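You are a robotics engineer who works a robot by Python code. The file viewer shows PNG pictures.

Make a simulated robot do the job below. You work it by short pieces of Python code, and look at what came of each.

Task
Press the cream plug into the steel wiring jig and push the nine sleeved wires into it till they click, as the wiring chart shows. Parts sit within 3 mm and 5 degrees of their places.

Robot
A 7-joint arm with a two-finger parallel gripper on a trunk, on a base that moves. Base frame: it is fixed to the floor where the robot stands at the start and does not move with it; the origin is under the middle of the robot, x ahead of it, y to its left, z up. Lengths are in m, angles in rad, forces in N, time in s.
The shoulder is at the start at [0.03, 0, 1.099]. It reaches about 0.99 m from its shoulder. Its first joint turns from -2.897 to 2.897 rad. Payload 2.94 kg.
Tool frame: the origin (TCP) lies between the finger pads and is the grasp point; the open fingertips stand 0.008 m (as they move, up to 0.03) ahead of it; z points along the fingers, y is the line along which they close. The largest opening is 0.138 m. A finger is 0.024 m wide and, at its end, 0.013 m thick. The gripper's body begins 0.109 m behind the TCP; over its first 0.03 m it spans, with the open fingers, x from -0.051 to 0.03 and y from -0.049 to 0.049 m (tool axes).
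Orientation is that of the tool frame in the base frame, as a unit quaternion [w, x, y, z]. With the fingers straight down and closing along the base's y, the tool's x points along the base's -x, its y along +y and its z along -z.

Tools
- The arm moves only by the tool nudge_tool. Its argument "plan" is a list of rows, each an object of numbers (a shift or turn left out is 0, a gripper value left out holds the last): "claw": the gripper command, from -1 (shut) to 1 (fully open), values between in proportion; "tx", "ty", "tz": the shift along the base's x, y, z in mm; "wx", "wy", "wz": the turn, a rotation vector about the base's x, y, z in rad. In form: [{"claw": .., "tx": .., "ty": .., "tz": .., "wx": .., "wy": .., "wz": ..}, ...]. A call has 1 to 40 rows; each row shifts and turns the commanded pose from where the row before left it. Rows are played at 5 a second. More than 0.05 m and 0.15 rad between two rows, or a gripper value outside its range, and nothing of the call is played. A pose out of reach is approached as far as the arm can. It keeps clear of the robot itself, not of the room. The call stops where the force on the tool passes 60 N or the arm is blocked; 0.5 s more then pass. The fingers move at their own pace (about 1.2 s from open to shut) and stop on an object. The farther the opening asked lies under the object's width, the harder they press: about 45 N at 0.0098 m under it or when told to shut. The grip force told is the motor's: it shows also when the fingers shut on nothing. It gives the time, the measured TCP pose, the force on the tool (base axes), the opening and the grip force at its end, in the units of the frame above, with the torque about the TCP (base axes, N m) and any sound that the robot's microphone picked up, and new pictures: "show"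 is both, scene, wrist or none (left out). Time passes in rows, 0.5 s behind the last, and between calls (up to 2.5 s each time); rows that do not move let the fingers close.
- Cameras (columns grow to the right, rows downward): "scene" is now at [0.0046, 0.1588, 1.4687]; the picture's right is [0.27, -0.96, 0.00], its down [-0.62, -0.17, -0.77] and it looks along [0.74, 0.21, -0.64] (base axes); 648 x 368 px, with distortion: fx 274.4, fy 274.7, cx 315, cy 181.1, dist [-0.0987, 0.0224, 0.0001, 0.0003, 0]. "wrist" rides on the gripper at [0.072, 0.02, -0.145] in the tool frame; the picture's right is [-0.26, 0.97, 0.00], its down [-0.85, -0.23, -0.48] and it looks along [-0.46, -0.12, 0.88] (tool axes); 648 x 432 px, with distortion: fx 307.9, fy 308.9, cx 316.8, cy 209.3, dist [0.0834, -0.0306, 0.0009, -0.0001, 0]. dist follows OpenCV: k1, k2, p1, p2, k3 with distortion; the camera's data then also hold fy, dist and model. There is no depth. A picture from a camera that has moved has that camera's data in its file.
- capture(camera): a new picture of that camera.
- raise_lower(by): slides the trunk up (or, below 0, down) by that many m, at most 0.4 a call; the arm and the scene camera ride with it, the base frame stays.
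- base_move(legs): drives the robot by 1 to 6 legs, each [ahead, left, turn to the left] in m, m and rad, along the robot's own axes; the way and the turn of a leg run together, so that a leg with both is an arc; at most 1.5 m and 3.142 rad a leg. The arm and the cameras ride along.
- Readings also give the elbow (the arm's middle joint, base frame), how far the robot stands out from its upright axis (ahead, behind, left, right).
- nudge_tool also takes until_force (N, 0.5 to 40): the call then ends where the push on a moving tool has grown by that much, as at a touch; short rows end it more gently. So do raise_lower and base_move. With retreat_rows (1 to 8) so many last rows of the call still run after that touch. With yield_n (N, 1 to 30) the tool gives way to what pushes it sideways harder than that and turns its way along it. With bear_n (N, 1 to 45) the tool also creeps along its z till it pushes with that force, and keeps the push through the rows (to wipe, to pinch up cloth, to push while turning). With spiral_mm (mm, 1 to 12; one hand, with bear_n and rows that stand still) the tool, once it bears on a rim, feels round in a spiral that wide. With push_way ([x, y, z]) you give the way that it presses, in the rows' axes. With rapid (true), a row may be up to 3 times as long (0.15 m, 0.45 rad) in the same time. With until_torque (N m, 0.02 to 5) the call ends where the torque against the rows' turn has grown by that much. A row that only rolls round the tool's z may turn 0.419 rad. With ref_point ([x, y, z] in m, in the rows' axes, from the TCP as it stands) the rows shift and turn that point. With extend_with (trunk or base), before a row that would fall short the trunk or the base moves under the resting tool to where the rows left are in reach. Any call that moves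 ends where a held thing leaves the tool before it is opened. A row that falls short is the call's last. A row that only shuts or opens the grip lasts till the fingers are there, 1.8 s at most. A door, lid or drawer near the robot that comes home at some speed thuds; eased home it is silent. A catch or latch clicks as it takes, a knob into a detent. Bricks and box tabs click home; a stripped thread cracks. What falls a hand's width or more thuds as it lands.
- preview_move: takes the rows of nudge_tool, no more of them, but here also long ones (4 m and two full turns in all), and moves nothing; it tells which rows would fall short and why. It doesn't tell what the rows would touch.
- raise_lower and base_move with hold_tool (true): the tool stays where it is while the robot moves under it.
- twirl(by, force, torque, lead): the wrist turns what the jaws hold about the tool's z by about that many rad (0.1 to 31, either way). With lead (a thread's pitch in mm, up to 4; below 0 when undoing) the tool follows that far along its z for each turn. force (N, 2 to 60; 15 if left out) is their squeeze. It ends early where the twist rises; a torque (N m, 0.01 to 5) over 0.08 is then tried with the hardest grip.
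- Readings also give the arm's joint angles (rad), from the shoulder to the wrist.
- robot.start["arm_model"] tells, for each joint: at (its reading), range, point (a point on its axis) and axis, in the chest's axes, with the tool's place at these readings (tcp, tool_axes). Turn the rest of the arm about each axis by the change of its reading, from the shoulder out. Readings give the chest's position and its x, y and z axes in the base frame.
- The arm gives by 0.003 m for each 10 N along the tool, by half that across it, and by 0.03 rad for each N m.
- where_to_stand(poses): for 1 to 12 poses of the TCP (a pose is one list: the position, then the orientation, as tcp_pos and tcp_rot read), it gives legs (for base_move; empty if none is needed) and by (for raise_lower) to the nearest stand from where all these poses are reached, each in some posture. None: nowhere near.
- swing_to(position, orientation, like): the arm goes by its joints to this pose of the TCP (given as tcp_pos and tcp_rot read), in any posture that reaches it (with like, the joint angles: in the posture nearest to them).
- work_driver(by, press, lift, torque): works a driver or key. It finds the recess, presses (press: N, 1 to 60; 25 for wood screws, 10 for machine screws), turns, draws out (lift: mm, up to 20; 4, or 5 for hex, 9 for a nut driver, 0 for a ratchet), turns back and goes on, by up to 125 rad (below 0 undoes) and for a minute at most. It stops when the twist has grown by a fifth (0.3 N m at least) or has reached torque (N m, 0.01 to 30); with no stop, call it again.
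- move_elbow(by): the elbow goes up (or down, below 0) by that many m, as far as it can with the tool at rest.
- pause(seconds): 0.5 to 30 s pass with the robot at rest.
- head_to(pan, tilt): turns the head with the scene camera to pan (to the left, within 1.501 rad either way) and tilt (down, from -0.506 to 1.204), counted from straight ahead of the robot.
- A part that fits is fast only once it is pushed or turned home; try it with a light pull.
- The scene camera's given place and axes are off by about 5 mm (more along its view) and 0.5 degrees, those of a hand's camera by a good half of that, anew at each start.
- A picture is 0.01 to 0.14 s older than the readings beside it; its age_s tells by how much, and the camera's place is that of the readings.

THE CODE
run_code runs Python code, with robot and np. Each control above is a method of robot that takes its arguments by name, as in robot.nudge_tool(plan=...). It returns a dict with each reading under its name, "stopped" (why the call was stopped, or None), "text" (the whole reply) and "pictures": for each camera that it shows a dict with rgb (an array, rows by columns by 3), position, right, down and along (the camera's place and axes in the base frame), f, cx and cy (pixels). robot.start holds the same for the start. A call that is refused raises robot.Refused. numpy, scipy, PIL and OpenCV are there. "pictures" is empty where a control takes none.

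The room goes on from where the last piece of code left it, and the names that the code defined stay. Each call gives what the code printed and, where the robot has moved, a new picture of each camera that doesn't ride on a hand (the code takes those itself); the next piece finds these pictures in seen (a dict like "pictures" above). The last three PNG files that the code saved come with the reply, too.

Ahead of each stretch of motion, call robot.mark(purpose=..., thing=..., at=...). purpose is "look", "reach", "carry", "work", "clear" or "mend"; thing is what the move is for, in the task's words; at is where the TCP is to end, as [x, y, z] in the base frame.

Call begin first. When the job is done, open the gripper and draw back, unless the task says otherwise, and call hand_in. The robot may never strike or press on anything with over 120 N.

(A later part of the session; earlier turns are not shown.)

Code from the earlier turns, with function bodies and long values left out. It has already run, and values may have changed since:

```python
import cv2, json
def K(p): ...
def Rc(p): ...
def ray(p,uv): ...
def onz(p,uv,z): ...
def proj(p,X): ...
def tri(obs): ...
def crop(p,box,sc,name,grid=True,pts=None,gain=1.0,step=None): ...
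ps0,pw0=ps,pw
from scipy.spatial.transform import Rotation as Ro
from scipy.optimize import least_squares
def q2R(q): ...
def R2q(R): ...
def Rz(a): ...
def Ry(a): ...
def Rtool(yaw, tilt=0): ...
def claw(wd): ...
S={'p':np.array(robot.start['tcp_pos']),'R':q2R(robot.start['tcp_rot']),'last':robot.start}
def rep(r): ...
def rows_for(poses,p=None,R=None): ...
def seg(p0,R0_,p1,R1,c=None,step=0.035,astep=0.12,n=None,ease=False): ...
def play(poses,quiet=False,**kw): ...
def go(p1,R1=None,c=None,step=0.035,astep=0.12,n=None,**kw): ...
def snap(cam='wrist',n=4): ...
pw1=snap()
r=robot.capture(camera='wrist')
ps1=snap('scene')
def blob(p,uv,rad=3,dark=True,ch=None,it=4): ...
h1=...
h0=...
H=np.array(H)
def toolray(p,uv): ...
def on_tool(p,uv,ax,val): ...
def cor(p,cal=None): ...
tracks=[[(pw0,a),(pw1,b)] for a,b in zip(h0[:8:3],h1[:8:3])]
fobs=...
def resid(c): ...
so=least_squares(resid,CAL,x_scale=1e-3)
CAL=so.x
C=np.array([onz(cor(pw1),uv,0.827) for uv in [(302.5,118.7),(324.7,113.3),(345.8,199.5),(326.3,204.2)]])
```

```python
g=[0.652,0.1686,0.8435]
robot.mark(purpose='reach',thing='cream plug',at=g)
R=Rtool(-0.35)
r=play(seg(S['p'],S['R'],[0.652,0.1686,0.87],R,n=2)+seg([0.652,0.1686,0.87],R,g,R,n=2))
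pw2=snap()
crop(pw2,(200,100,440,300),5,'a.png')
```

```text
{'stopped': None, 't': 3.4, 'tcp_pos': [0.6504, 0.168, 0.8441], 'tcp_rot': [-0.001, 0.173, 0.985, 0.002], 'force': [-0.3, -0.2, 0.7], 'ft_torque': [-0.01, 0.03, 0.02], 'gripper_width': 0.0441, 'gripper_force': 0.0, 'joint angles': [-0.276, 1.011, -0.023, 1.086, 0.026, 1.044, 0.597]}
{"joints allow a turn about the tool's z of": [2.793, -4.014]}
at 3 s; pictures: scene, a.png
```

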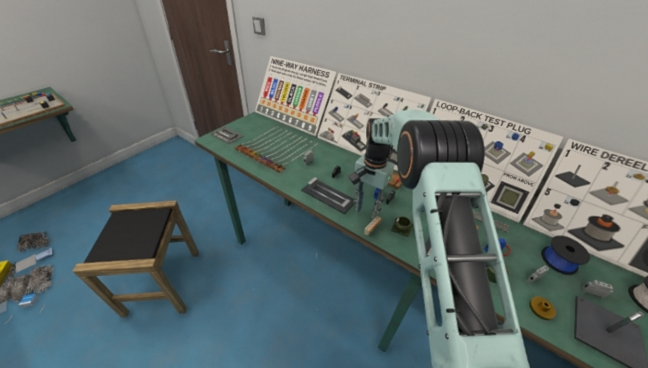

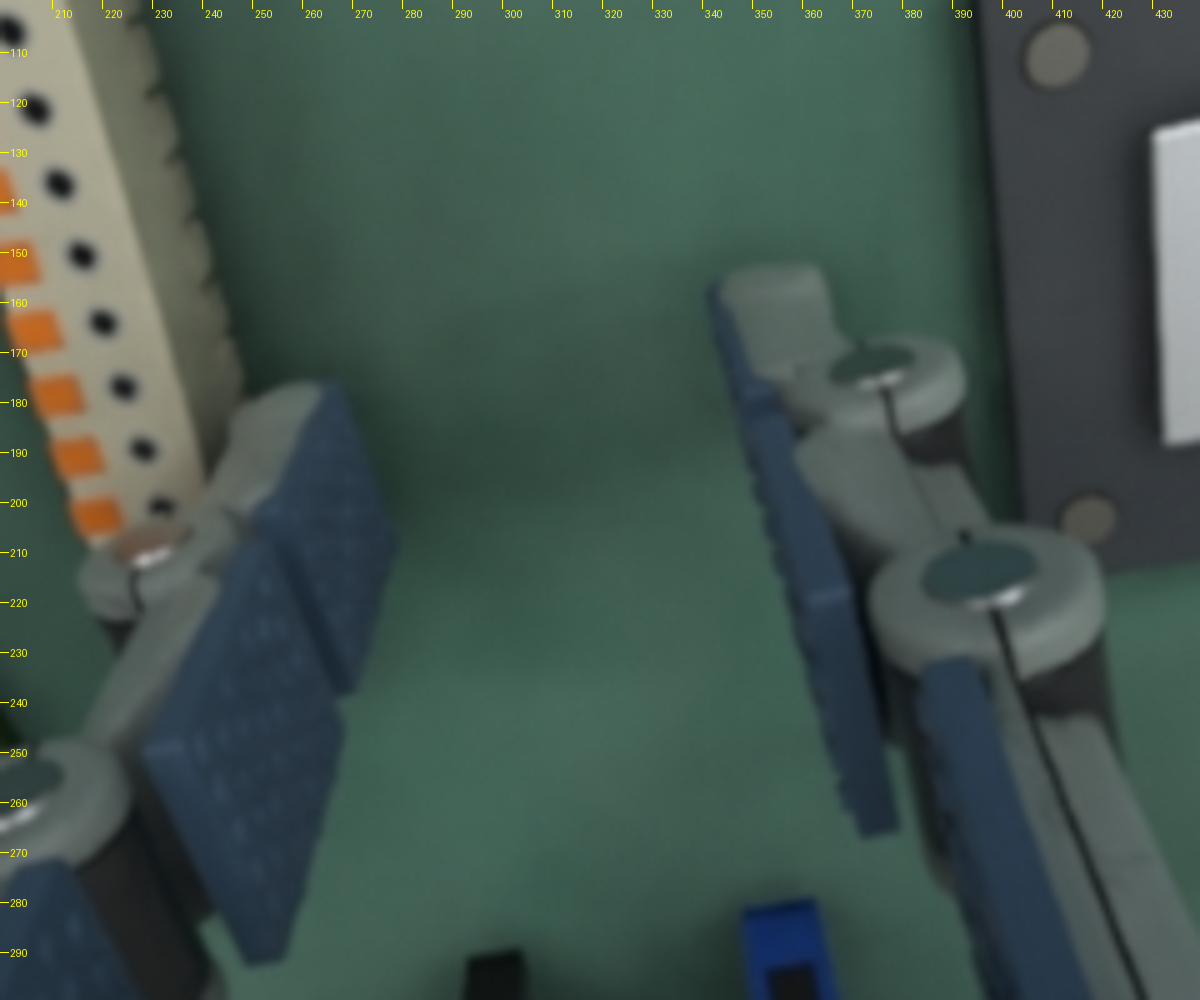

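```python
pw2=snap(); ps2=snap('scene')
crop(pw2,(0,0,648,432),2,'a.png')
crop(ps2,(340,170,430,260),10,'b.png')
h2=[blob(pw2,(200+x/5-.5,100+y/5-.5),5) for x,y in [(10,33),(35,110),(59,184),(82,255),(103,323),(124,388),(143,450)]]
H2=np.array([onz(cor(pw2),uv,0.825) for uv in h2]);print(H2,np.linalg.norm(np.diff(H2,axis=0),axis=1),np.arctan2(*(H2[-1]-H2[0])[[1,0]]))
print(proj(cor(pw2),[0.6509,0.2384,0.8042]),blob(pw2,(411,111),10,False))
crop(pw2,(150,50,300,230),6,'c.png')
```

```text
[[0.5833 0.1516 0.825 ]
 [0.5902 0.1482 0.825 ]
 [0.5971 0.1447 0.825 ]
 [0.6039 0.1412 0.825 ]
 [0.6107 0.1378 0.825 ]
 [0.6176 0.1343 0.825 ]
 [0.6245 0.1309 0.825 ]] [0.0077 0.0077 0.0077 0.0076 0.0077 0.0077] -0.4658443841436437
[[408.7878 109.5319]] [411.2427 110.4306]
at 3 s; pictures: a.png, b.png, c.png
```

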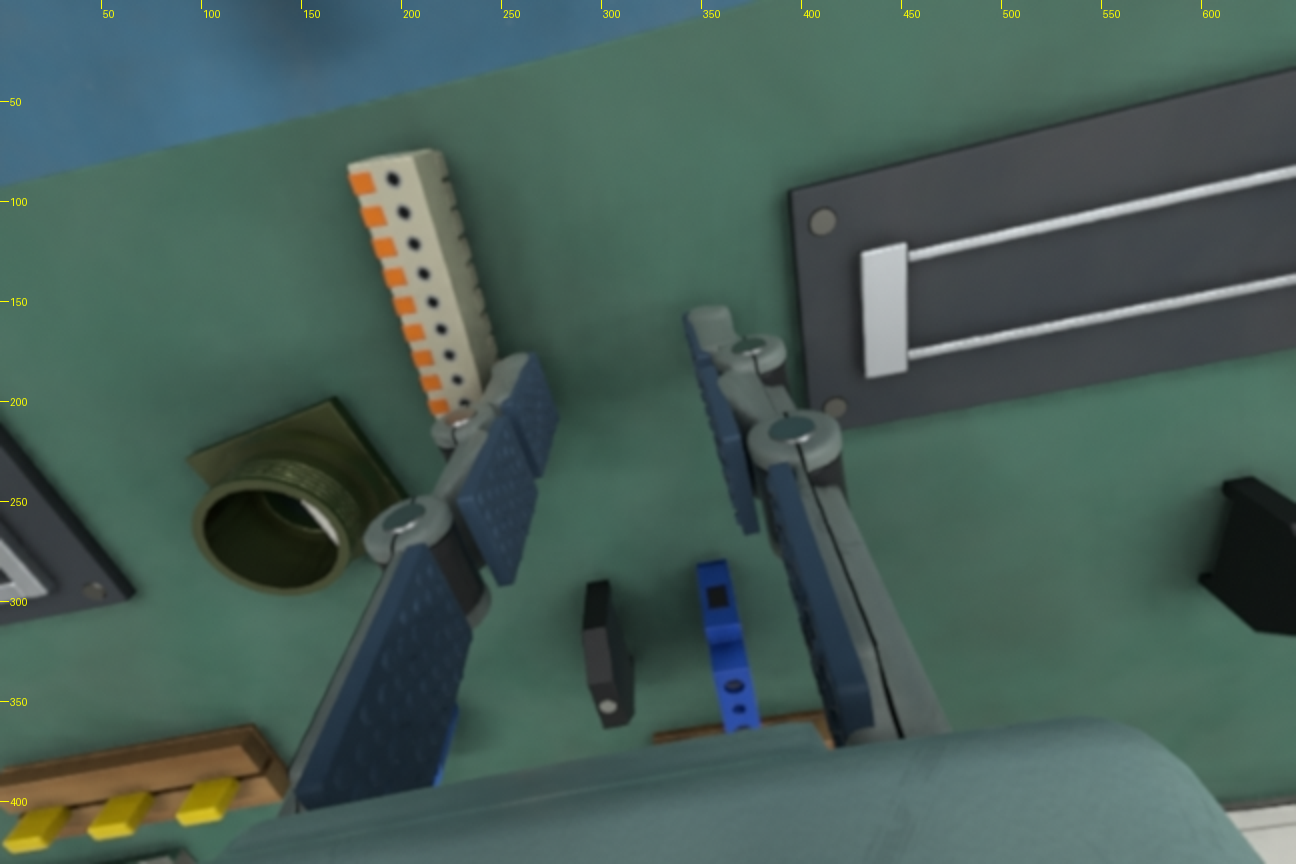

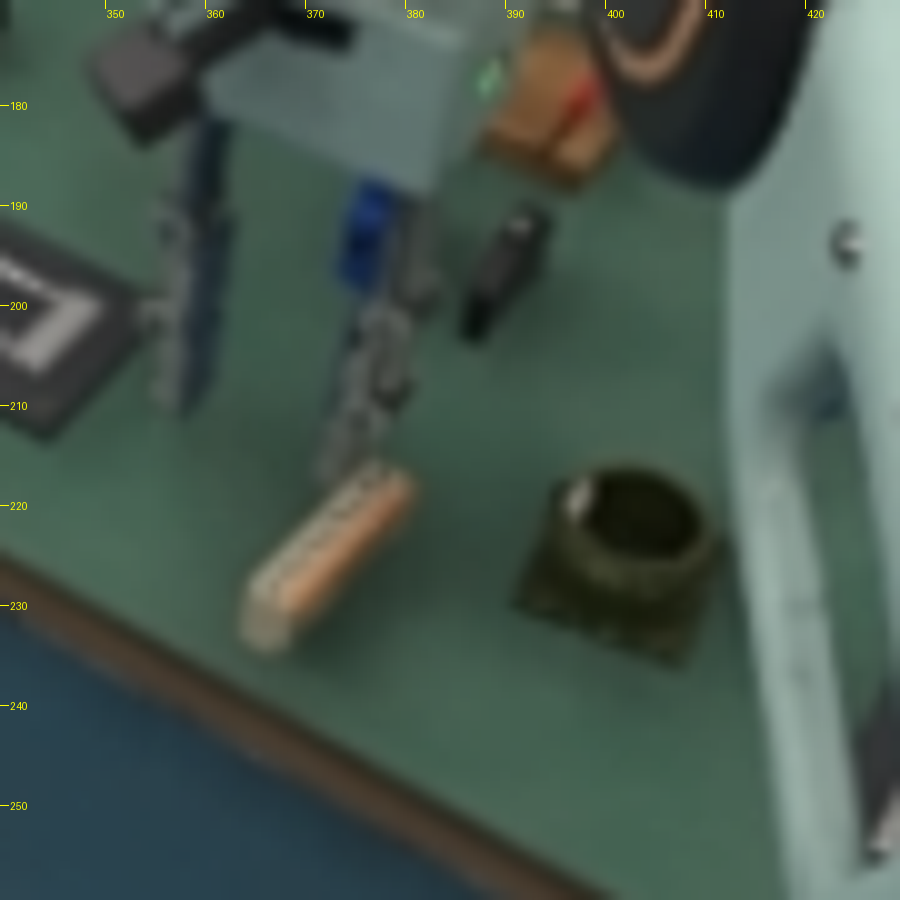

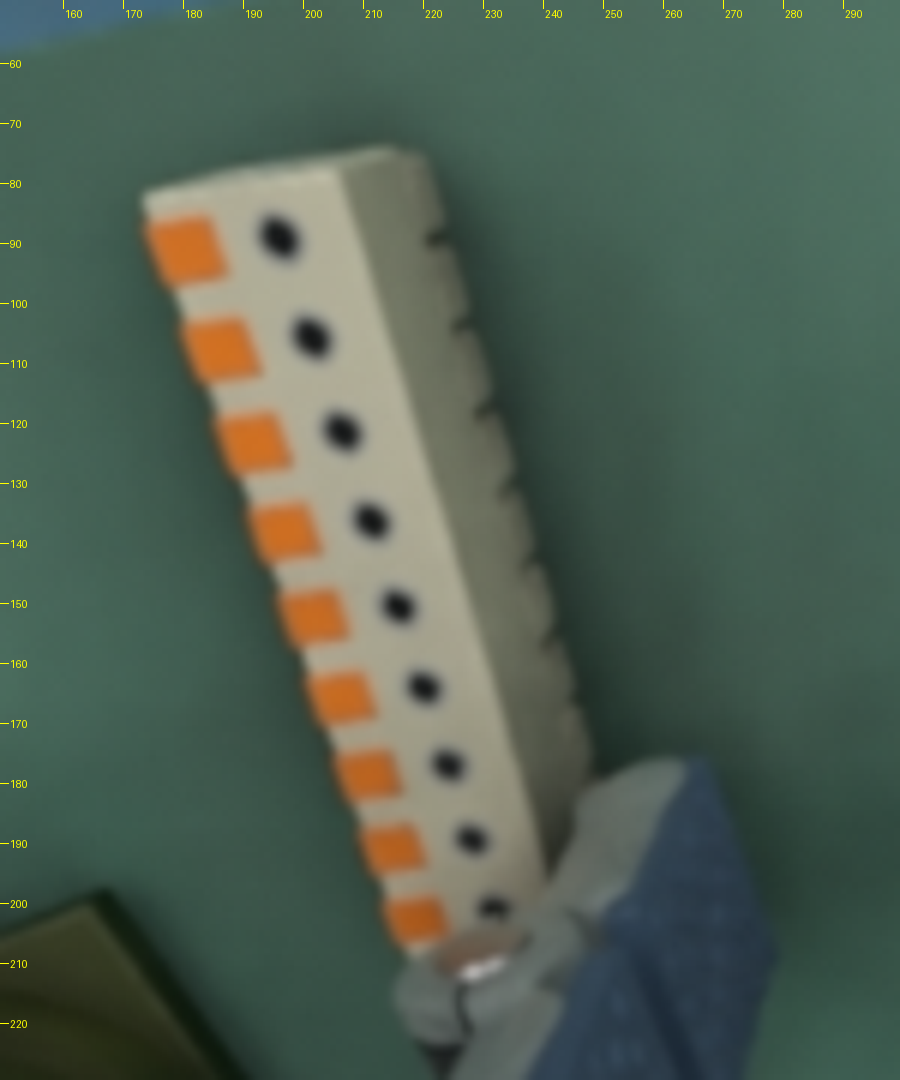

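```python
print(onz(cor(pw2),(137,268),0.837))
g=np.array([0.6035,0.1396,0.8435])
robot.mark(purpose='mend',thing='cream plug',at=g.tolist())
R=Rtool(-0.466); p0=S['p'].copy()
r=play([(p0+[0,0.002,0.022],S['R'],claw(0.038)),((p0+g)/2+[0,0,0.028],Rtool(-0.41)),(g+[0,0,0.024],R),(g+[0,0,0.014],R),(g,R)])
pw3=snap()
crop(pw3,(200,50,440,270),5,'a.png')
```

```text
[0.6296 0.0582 0.837 ]
{'stopped': None, 't': 4.8, 'tcp_pos': [0.6034, 0.1394, 0.8427], 'tcp_rot': [-0.002, 0.23, 0.973, 0.002], 'force': [0.3, -0.1, 0.9], 'ft_torque': [-0.01, -0.02, 0.01], 'gripper_width': 0.0373, 'gripper_force': 0.1, 'joint angles': [-0.267, 0.862, -0.049, 1.386, 0.052, 0.895, 0.667]}
{"joints allow a turn about the tool's z of": [2.793, -4.363]}
at 5 s; pictures: scene, a.png
```

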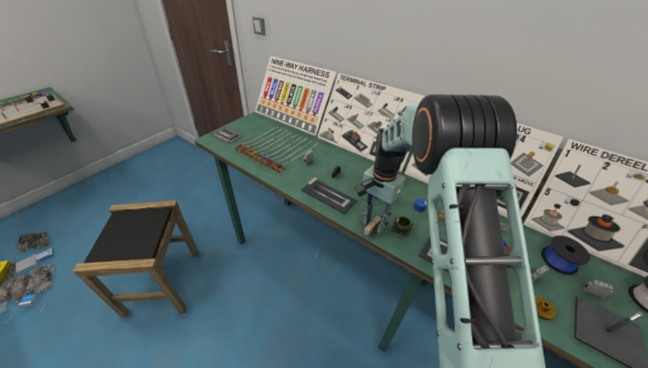

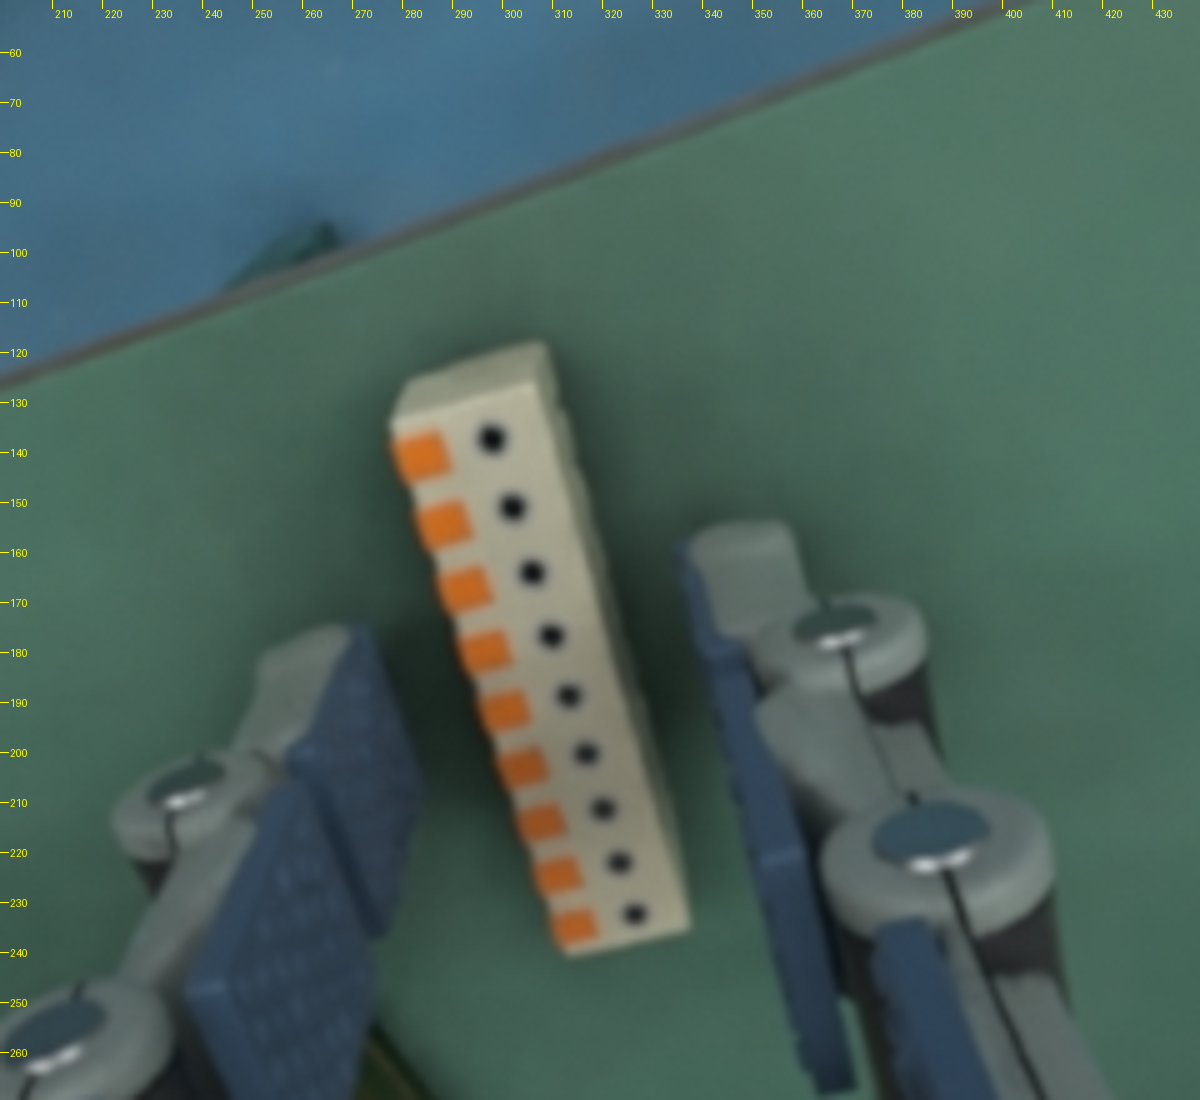

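```python
robot.mark(purpose='reach',thing='cream plug',at=S['p'].tolist())
r=play([(S['p'],S['R'],-1)])
pw4=snap()
crop(pw4,(240,100,400,260),7,'a.png')
AM=robot.start['arm_model']
def fk(q,full=False):
    T=np.eye(4); pts=[]
    for i in range(7):
        a=np.array(AM['axis'][i]);a=a/np.linalg.norm(a);P=np.array(AM['point'][i])
        pts.append(T[:3,:3]@P+T[:3,3])
        M=np.eye(4);M[:3,:3]=Ro.from_rotvec(a*(q[i]-AM['at'][i])).as_matrix();M[:3,3]=P-M[:3,:3]@P;T=T@M
    p=T[:3,:3]@np.array(AM['tcp'])+T[:3,3];R=T[:3,:3]@np.array(AM['tool_axes']).T
    return (p,R,np.array(pts)) if full else (p,R)
print(fk(r['joint angles'],True)); print(fk([0]*7,True))
```

```text
{'stopped': None, 't': 5.5, 'tcp_pos': [0.6034, 0.1395, 0.8429], 'tcp_rot': [-0.002, 0.23, 0.973, 0.002], 'force': [0.2, -0.1, 1.2], 'ft_torque': [0.03, -0.01, -0.02], 'gripper_width': 0.0161, 'gripper_force': 43.9, 'joint angles': [-0.267, 0.864, -0.049, 1.384, 0.052, 0.897, 0.667]}
{'mean force': [-0.06, 0.2, 0.42], "joints allow a turn about the tool's z of": [2.793, -4.363]}
(array([ 0.603 ,  0.1389, -0.2565]), array([[-0.894 ,  0.448 , -0.0027],
       [ 0.448 ,  0.8941,  0.0028],
       [ 0.0037,  0.0013, -1.    ]]), array([[ 0.03  ,  0.    , -0.14  ],
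       [ 0.03  ,  0.    , -0.    ],
       [ 0.1092,  0.0217,  0.0702],
       [ 0.3159,  0.0765,  0.2078],
       [ 0.4221,  0.1003,  0.1644],
       [ 0.6038,  0.1381,  0.0155],
       [ 0.6036,  0.1383, -0.0545]]))
(array([0.0299, 0.    , 0.982 ]), array([[ 1.    , -0.0002, -0.0001],
       [ 0.0002,  1.    ,  0.    ],
       [ 0.0001, -0.    ,  1.    ]]), array([[ 0.03  ,  0.    , -0.14  ],
       [ 0.03  ,  0.    ,  0.    ],
       [ 0.03  , -0.    ,  0.108 ],
       [ 0.0642,  0.    ,  0.36  ],
       [ 0.03  ,  0.    ,  0.4721],
       [ 0.0299,  0.    ,  0.71  ],
       [ 0.0299,  0.    ,  0.78  ]]))
at 6 s; pictures: scene, a.png
```

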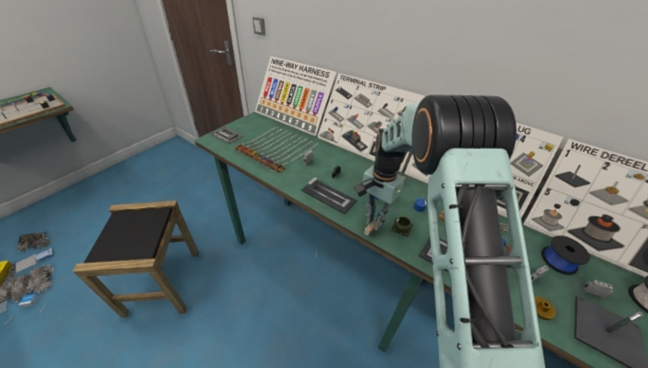

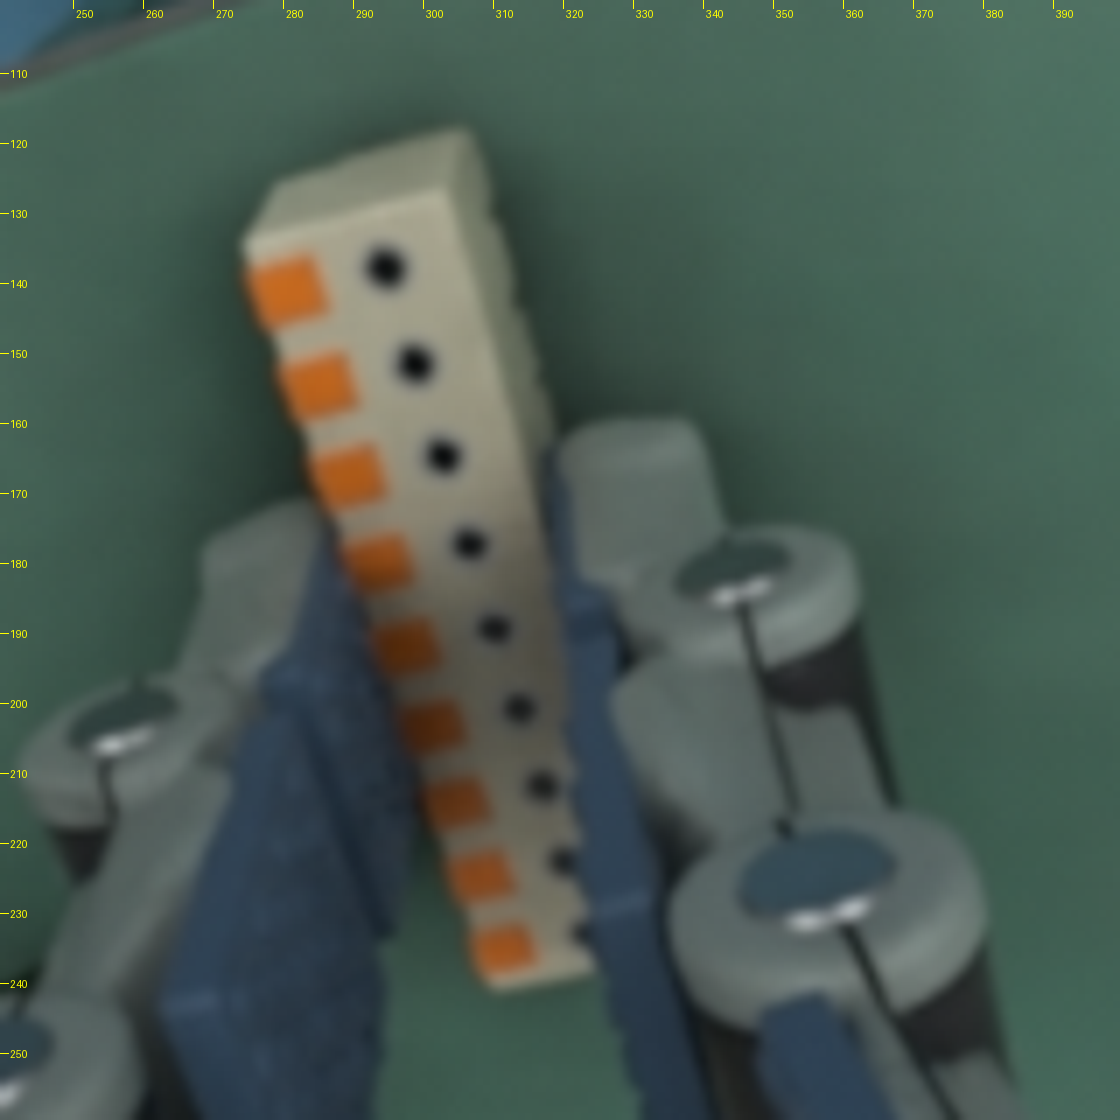

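```python
E=np.array([onz(cor(pw0),uv,0.8) for uv in [(0,196),(300,226),(490,249),(640,265)]]+[onz(ps0,(196,142),0.8)])
print(E); d=E[3]-E[0]; YB=float(np.arctan2(d[1],d[0])-np.pi/2); print(YB)
B=Rz(YB)
def toB(X): return np.array(X)@B
def frB(X): return np.array(X)@B.T
print(toB(E))
for n,uv,z in [('jig',(227,134.5),.808),('rackL',(237,147),.81),('rackR',(281,169),.81),('sl1',(240,145),.815),('sl9',(280,165.5),.815),('chart b',(316,136),.8),('chart bl',(255,111),.8),('stool',(184,313),0),('stool',(196,256),0),('stool',(124,316),0),('stooltop',(162,262),.43),('leg',(241,242),0)]:
    print(n,toB(onz(ps0,uv,z)))
lo=np.array(AM['range'])[:,0];hi=np.array(AM['range'])[:,1]
AX=[np.array(a)/np.linalg.norm(a) for a in AM['axis']];PT=[np.array(p) for p in AM['point']];AT=np.array(AM['at']);TA=np.array(AM['tool_axes']).T;TC=np.array(AM['tcp'])
def fk(q,full=False):
    R=np.eye(3);t=np.zeros(3);pts=[];axs=[]
    for i in range(7):
        pts.append(R@PT[i]+t);axs.append(R@AX[i])
        M=cv2.Rodrigues(AX[i]*(q[i]-AT[i]))[0]; t=t+R@(PT[i]-M@PT[i]);R=R@M
    return (R@TC+t,R@TA,np.array(pts),np.array(axs)) if full else (R@TC+t,R@TA)
def ik(p,R,q0,it=150):
    q=np.array(q0,float)
    for k in range(it):
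        pp,RR,pts,axs=fk(q,True)
        e=np.r_[p-pp,0.3*cv2.Rodrigues(R@RR.T)[0].ravel()]
        J=np.r_[np.cross(axs,pp-pts).T,0.3*axs.T]
        Ji=J.T@np.linalg.inv(J@J.T+1e-4*np.eye(6))
        x=(q-(lo+hi)/2)/((hi-lo)/2); g=-0.05*x**5
        dq=Ji@e+(np.eye(7)-Ji@J)@g*(k<it-20)
        q=np.clip(q+dq*min(1,0.2/(np.abs(dq).max()+1e-9)),lo,hi)
    return q,np.linalg.norm(e)
qn=np.array([0,0.8,0,1.3,0,1.2,0.])
for su,sv in [(0.14,0.78)]:
  for cz in (1.0985,1.16,1.22):
    for th in (45,55):
      print('stand',su,sv,cz,th)
      t=np.radians(th)
      for nm,P,R in [('g9',(0.565,0.81,0.835),Rtool(0,t-np.pi/2)),('g1',(0.565,1.07,0.835),Rtool(0,t-np.pi/2)),('ins',(0.58,1.19,0.86),Rtool(np.pi/2,t)),('plug',(0.58,1.2,0.85),Rtool(-np.pi/2,0))]:
        q,e=ik(np.array(P)-[su,sv,cz],R,qn); print('  ',nm,np.round(q,2),round(e,4))
```

```text
[[ 0.4032 -0.2106  0.8   ]
 [ 0.5322  0.1057  0.8   ]
 [ 0.6292  0.3328  0.8   ]
 [ 0.7022  0.5133  0.8   ]
 [ 0.9047  0.9951  0.8   ]]
-0.3916788029646183
[[ 0.4531 -0.0408  0.8   ]
 [ 0.4515  0.3009  0.8   ]
 [ 0.4545  0.5478  0.8   ]
 [ 0.4531  0.7424  0.8   ]
 [ 0.4563  1.2651  0.8   ]]
jig [0.5829 1.189  0.808 ]
rackL [0.5389 1.0589 0.81  ]
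rackR [0.5425 0.7906 0.81  ]
sl1 [0.5534 1.0543 0.815 ]
sl9 [0.5524 0.805  0.815 ]
chart b [0.8435 0.8491 0.8   ]
chart bl [0.851  1.2877 0.8   ]
stool [0.0063 1.1076 0.    ]
stool [0.2688 1.377  0.    ]
stool [-0.2262  1.3504  0.    ]
stooltop [0.0536 1.1107 0.43  ]
leg [0.5287 1.2361 0.    ]
stand 0.14 0.78 1.0985 45
   g9 [-0.03  1.02  0.03  1.37  0.02  1.54  0.05] 0.0
   g1 [-0.35  1.21  0.24  0.98  0.14  1.67  0.48] 0.0
   ins [ 0.22  1.01  0.93  1.91 -0.    0.19 -1.28] 0.0
   plug [-1.12  0.91 -0.51  1.4   0.49  0.96  2.05] 0.0
stand 0.14 0.78 1.0985 55
   g9 [-0.04  0.88  0.02  1.56  0.02  1.32  0.05] 0.0
   g1 [-0.38  1.05  0.18  1.2   0.13  1.44  0.46] 0.0
   ins [ 0.38  1.22  1.06  1.94 -0.05  0.13 -1.43] 0.0
   plug [-1.12  0.91 -0.51  1.4   0.49  0.96  2.05] 0.0
stand 0.14 0.78 1.16 45
   g9 [-0.04  1.14  0.02  1.32  0.02  1.46  0.05] 0.0
   g1 [-0.37  1.33  0.21  0.91  0.14  1.62  0.45] 0.0
   ins [ 0.19  1.16  0.88  1.87 -0.15  0.12 -1.25] 0.0
   plug [-1.11  1.02 -0.5   1.4   0.56  0.87  2.01] 0.0
stand 0.14 0.78 1.16 55
   g9 [-0.04  1.01  0.02  1.52  0.02  1.22  0.05] 0.0
   g1 [-0.39  1.17  0.17  1.16  0.13  1.36  0.44] 0.0
   ins [ 0.36  1.38  1.01  1.88 -0.21  0.09 -1.4 ] 0.0
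   plug [-1.11  1.02 -0.5   1.4   0.56  0.87  2.01] 0.0
stand 0.14 0.78 1.22 45
   g9 [-0.04  1.28  0.02  1.23  0.02  1.41  0.04] 0.0
   g1 [-0.39  1.48  0.19  0.78  0.14  1.6   0.42] 0.0
   ins [ 0.17  1.31  0.84  1.81 -0.27  0.07 -1.23] 0.0
   plug [-1.09  1.13 -0.48  1.36  0.62  0.8   1.98] 0.0
stand 0.14 0.78 1.22 55
   g9 [-0.04  1.14  0.02  1.46  0.02  1.15  0.04] 0.0
   g1 [-0.4   1.3   0.15  1.08  0.13  1.31  0.42] 0.0
   ins [ 0.35  1.53  0.97  1.8  -0.34  0.08 -1.39] 0.0
   plug [-1.09  1.13 -0.48  1.36  0.62  0.8   1.98] 0.0
at 6 s; pictures: none, as the robot has not moved
```

```python
for su,sv in [(0.13,0.72),(0.13,0.78),(0.10,0.75)]:
  for cz in (0.95,1.02,1.0985):
    for th in (50,):
      print('stand',su,sv,cz,th)
      t=np.radians(th)
      for nm,P,R in [('g9',(0.565,0.81,0.835),Rtool(0,t-np.pi/2)),('g1',(0.575,1.06,0.835),Rtool(0,t-np.pi/2)),('ins',(0.58,1.16,0.86),Rtool(np.pi/2,t)),('plug',(0.58,1.19,0.85),Rtool(-np.pi/2,0))]:
        q,e=ik(np.array(P)-[su,sv,cz],R,qn); print('  ',nm,np.round(q,2),round(e,4),fk(q,True)[2][3]+[su,sv,cz])
```

```text
stand 0.13 0.72 0.95 50
   g9 [-0.09  0.74  0.1   1.37  0.06  1.72  0.18] 0.0 [0.4272 0.7483 1.192 ]
   g1 [-0.41  1.09  0.32  0.74  0.12  1.92  0.65] 0.0 [0.4619 0.8632 1.0883]
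   ins [ 0.23  0.74  1.    1.83  0.37  0.41 -1.41] 0.0 [0.4166 0.6896 1.203 ]
   plug [-1.08  0.85 -0.48  1.02  0.36  1.35  2.23] 0.0 [0.3115 0.9672 1.1662]
stand 0.13 0.72 1.02 50
   g9 [-0.1   0.84  0.08  1.4   0.05  1.59  0.16] 0.0 [0.4498 0.7527 1.2338]
   g1 [-0.42  1.16  0.27  0.79  0.13  1.79  0.6 ] 0.0 [0.4694 0.8683 1.1343]
   ins [ 0.23  0.93  1.01  1.86  0.18  0.27 -1.36] 0.0 [0.4579 0.6794 1.221 ]
   plug [-1.1   0.91 -0.51  1.12  0.43  1.21  2.18] 0.0 [0.3114 0.9834 1.2161]
stand 0.13 0.72 1.0985 50
   g9 [-0.11  0.98  0.07  1.39  0.05  1.46  0.15] 0.0 [0.4762 0.7574 1.27  ]
   g1 [-0.44  1.28  0.23  0.78  0.14  1.7   0.55] 0.0 [0.4778 0.8769 1.1704]
   ins [ 0.21  1.13  0.98  1.84 -0.03  0.16 -1.31] 0.0 [0.4917 0.677  1.236 ]
   plug [-1.12  1.02 -0.52  1.16  0.51  1.08  2.14] 0.0 [0.317  1.0024 1.261 ]
stand 0.13 0.78 0.95 50
   g9 [-0.03  0.72  0.03  1.4   0.02  1.72  0.06] 0.0 [0.4241 0.7893 1.1968]
   g1 [-0.32  0.96  0.28  0.97  0.12  1.83  0.54] 0.0 [0.4561 0.8864 1.1283]
   ins [ 0.41  0.7   1.05  1.93  0.45  0.46 -1.55] 0.0 [0.3976 0.7097 1.2134]
   plug [-1.06  0.7  -0.48  1.27  0.32  1.24  2.14] 0.0 [0.299  0.9954 1.205 ]
stand 0.13 0.78 1.02 50
   g9 [-0.03  0.83  0.03  1.43  0.02  1.58  0.05] 0.0 [0.448  0.7908 1.2385]
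   g1 [-0.33  1.04  0.23  1.02  0.12  1.71  0.49] 0.0 [0.4676 0.8943 1.172 ]
   ins [ 0.4   0.91  1.05  1.95  0.22  0.31 -1.48] 0.0 [0.4427 0.6913 1.2273]
   plug [-1.08  0.79 -0.5   1.36  0.39  1.1   2.09] 0.0 [0.3042 1.0157 1.2533]
stand 0.13 0.78 1.0985 50
   g9 [-0.04  0.97  0.02  1.42  0.02  1.45  0.05] 0.0 [0.4756 0.7924 1.2747]
   g1 [-0.35  1.17  0.2   1.    0.12  1.61  0.45] 0.0 [0.4814 0.9041 1.2085]
   ins [ 0.38  1.12  1.    1.94 -0.01  0.2  -1.42] 0.0 [0.4789 0.684  1.2394]
   plug [-1.09  0.9  -0.51  1.4   0.48  0.96  2.04] 0.0 [0.3151 1.0392 1.2974]
stand 0.1 0.75 0.95 50
   g9 [-0.06  0.82  0.07  1.23  0.03  1.79  0.12] 0.0 [0.415  0.7695 1.1718]
   g1 [-0.38  1.16  0.3   0.59  0.1   2.01  0.6 ] 0.0014 [0.445  0.8859 1.0643]
   ins [ 0.28  0.77  0.99  1.78  0.36  0.49 -1.45] 0.0 [0.3904 0.7035 1.1966]
   plug [-1.    0.84 -0.46  1.02  0.35  1.35  2.17] 0.0 [0.2985 0.9842 1.168 ]
stand 0.1 0.75 1.02 50
   g9 [-0.07  0.91  0.05  1.26  0.03  1.66  0.11] 0.0 [0.4346 0.7721 1.2137]
   g1 [-0.38  1.22  0.25  0.67  0.11  1.88  0.55] 0.0 [0.4508 0.8887 1.1131]
   ins [ 0.29  0.95  1.    1.81  0.18  0.36 -1.41] 0.0 [0.4287 0.6902 1.215 ]
   plug [-1.03  0.91 -0.49  1.12  0.41  1.2   2.13] 0.0 [0.3    1.0002 1.2182]
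stand 0.1 0.75 1.0985 50
   g9 [-0.07  1.04  0.05  1.25  0.03  1.54  0.1 ] 0.0 [0.4574 0.775  1.2499]
   g1 [-0.4   1.34  0.21  0.64  0.12  1.78  0.5 ] 0.0 [0.4574 0.8953 1.1483]
   ins [ 0.28  1.15  0.98  1.79 -0.02  0.26 -1.38] 0.0 [0.4605 0.6844 1.2297]
   plug [-1.04  1.01 -0.5   1.17  0.48  1.07  2.08] 0.0 [0.3073 1.0186 1.2633]
at 6 s; pictures: none, as the robot has not moved
```

```python
robot.mark(purpose='carry',thing='cream plug',at=[0.47,0.14,1.01])
p0=S['p'].copy();R=S['R']
r=play(seg(p0,R,p0+[-0.005,0,0.05],R,n=2)+seg(p0+[-0.005,0,0.05],R,[0.47,0.14,1.01],R))
pw5=snap()
robot.mark(purpose='look',thing='way to the wiring jig',at=[0.47,0.14,1.01])
r=robot.head_to(pan=1.1,tilt=1.05); S['last']=r
p=r['pictures']['scene']
pts=[frB([0.13*t-0.15*t*(1-t)+0.283*np.cos(a),0.76*t+0.283*np.sin(a),0]) for t in (0.5,1) for a in np.linspace(0,6.28,30)]
crop(p,(0,0,648,368),2,'a.png',pts=proj(p,pts))
crop(pw5,(240,100,400,260),5,'b.png')
```

```text
{'stopped': None, 't': 7.4, 'tcp_pos': [0.4698, 0.1387, 1.0086], 'tcp_rot': [-0.001, 0.23, 0.973, 0.002], 'force': [-0.1, 0.6, -0.2], 'ft_torque': [0.03, 0.01, -0.02], 'gripper_width': 0.0161, 'gripper_force': 45.1, 'joint angles': [-0.353, 0.312, -0.056, 1.801, 0.024, 1.03, 0.75]}
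{"joints allow a turn about the tool's z of": [2.443, -4.712]}
at 9 s; pictures: scene, a.png, b.png
```

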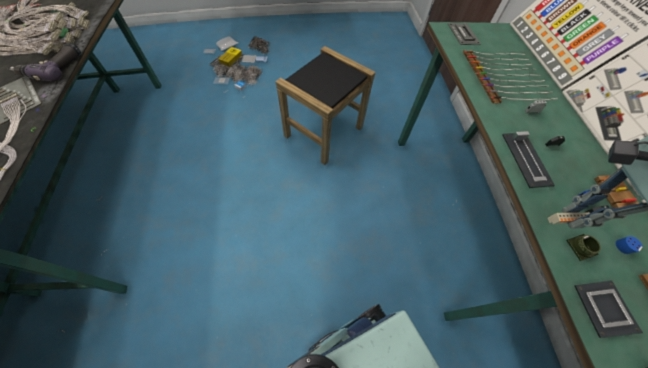

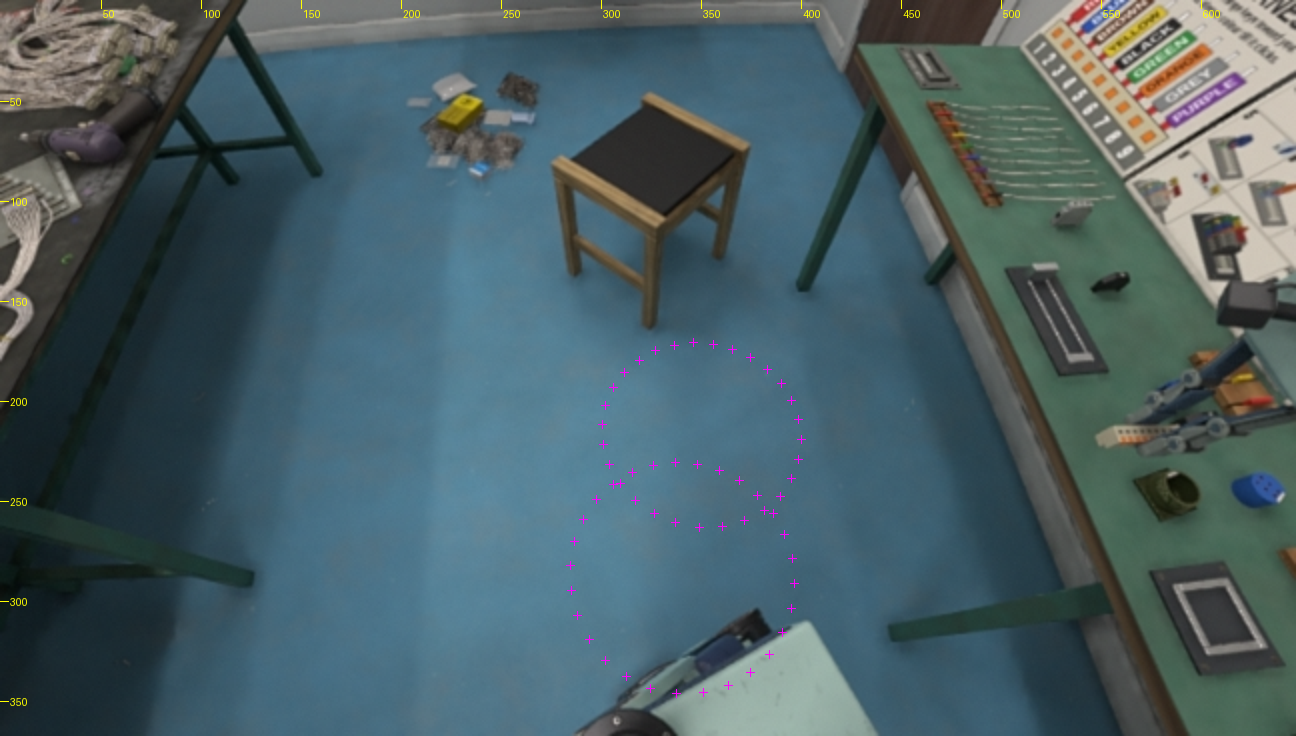

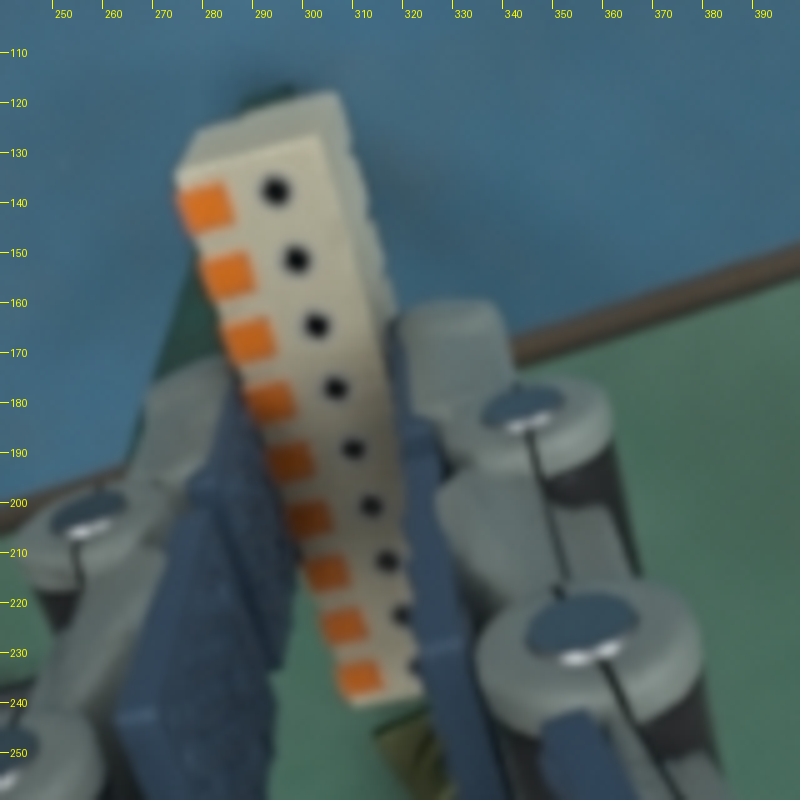

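```python
X,e=tri([(ps0,(162,262)),(p,(328,113))]); print('stool corner',toB(X),e)
th=YB; tg=frB([0.125,0.76,0])[:2]
V=np.array([[np.sin(th),-(1-np.cos(th))],[1-np.cos(th),np.sin(th)]])/th
al=np.linalg.solve(V,tg); print(al)
assert toB(X)[1]>1.08
robot.mark(purpose='carry',thing='cream plug',at=frB([0.595,0.90,0.93]).tolist())
r=robot.base_move(legs=[[float(al[0]),float(al[1]),th]]); print(r['text']); S['last']=r
pw6=snap()
if not r['stopped']:
    r=robot.raise_lower(by=-0.08)
    r=robot.head_to(pan=0.35,tilt=0.8); print(r['text'])
S['last']=r;S['p']=np.array(r['tcp_pos']);S['R']=q2R(r['tcp_rot'])
pw7=snap(); ps7=snap('scene')
crop(pw7,(0,0,648,432),2,'a.png')
crop(ps7,(220,40,500,280),5,'b.png')
crop(pw6,(0,0,648,432),2,'c.png')
```

```text
stool corner [ 0.1122  1.6846 -0.1739] [array([-1.7, -0.6]), array([0.8, 1.3])]
[0.2722 0.7258]
t: 15.7
tcp_pos: [0.8944, 0.6042, 1.0092]
tcp_rot: [-0.001, 0.413, 0.911, 0.001]
force: [0.8, 0.0, -0.6]
ft_torque: [-0.01, 0.0, -0.01]
gripper_width: 0.0161
gripper_force: 44.8
joint angles: [-0.353, 0.312, -0.056, 1.799, 0.024, 1.031, 0.75]
elbow: [0.5778, 0.6331, 1.4316]
trunk travel left (down, up): [-0.319, 0.134]
robot x, y, heading: [0.409, 0.6547, -0.392]
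stands out: [0.522, 0.283, 0.286, 0.283]
chest position: [0.4084, 0.6525, 1.0989]
chest axes: [[0.9259, -0.3778, 0.0002], [0.3778, 0.9259, 0.0002], [-0.0002, -0.0001, 1.0]]
head pan, tilt: [1.1, 1.051]
t: 18.7
tcp_pos: [0.8948, 0.6038, 0.9276]
tcp_rot: [-0.001, 0.413, 0.911, 0.001]
force: [0.5, -0.9, 0.4]
ft_torque: [0.02, 0.0, 0.01]
gripper_width: 0.0161
gripper_force: 45.4
joint angles: [-0.353, 0.312, -0.058, 1.799, 0.024, 1.031, 0.75]
elbow: [0.5788, 0.6321, 1.3502]
trunk travel left (down, up): [-0.239, 0.214]
robot x, y, heading: [0.409, 0.6548, -0.392]
stands out: [0.522, 0.283, 0.283, 0.283]
chest position: [0.4094, 0.6528, 1.0205]
chest axes: [[0.9259, -0.3779, 0.0], [0.3779, 0.9259, 0.0], [0.0, 0.0, 1.0]]
head pan, tilt: [0.353, 0.798]
at 19 s; pictures: scene, a.png, b.png, c.png
```

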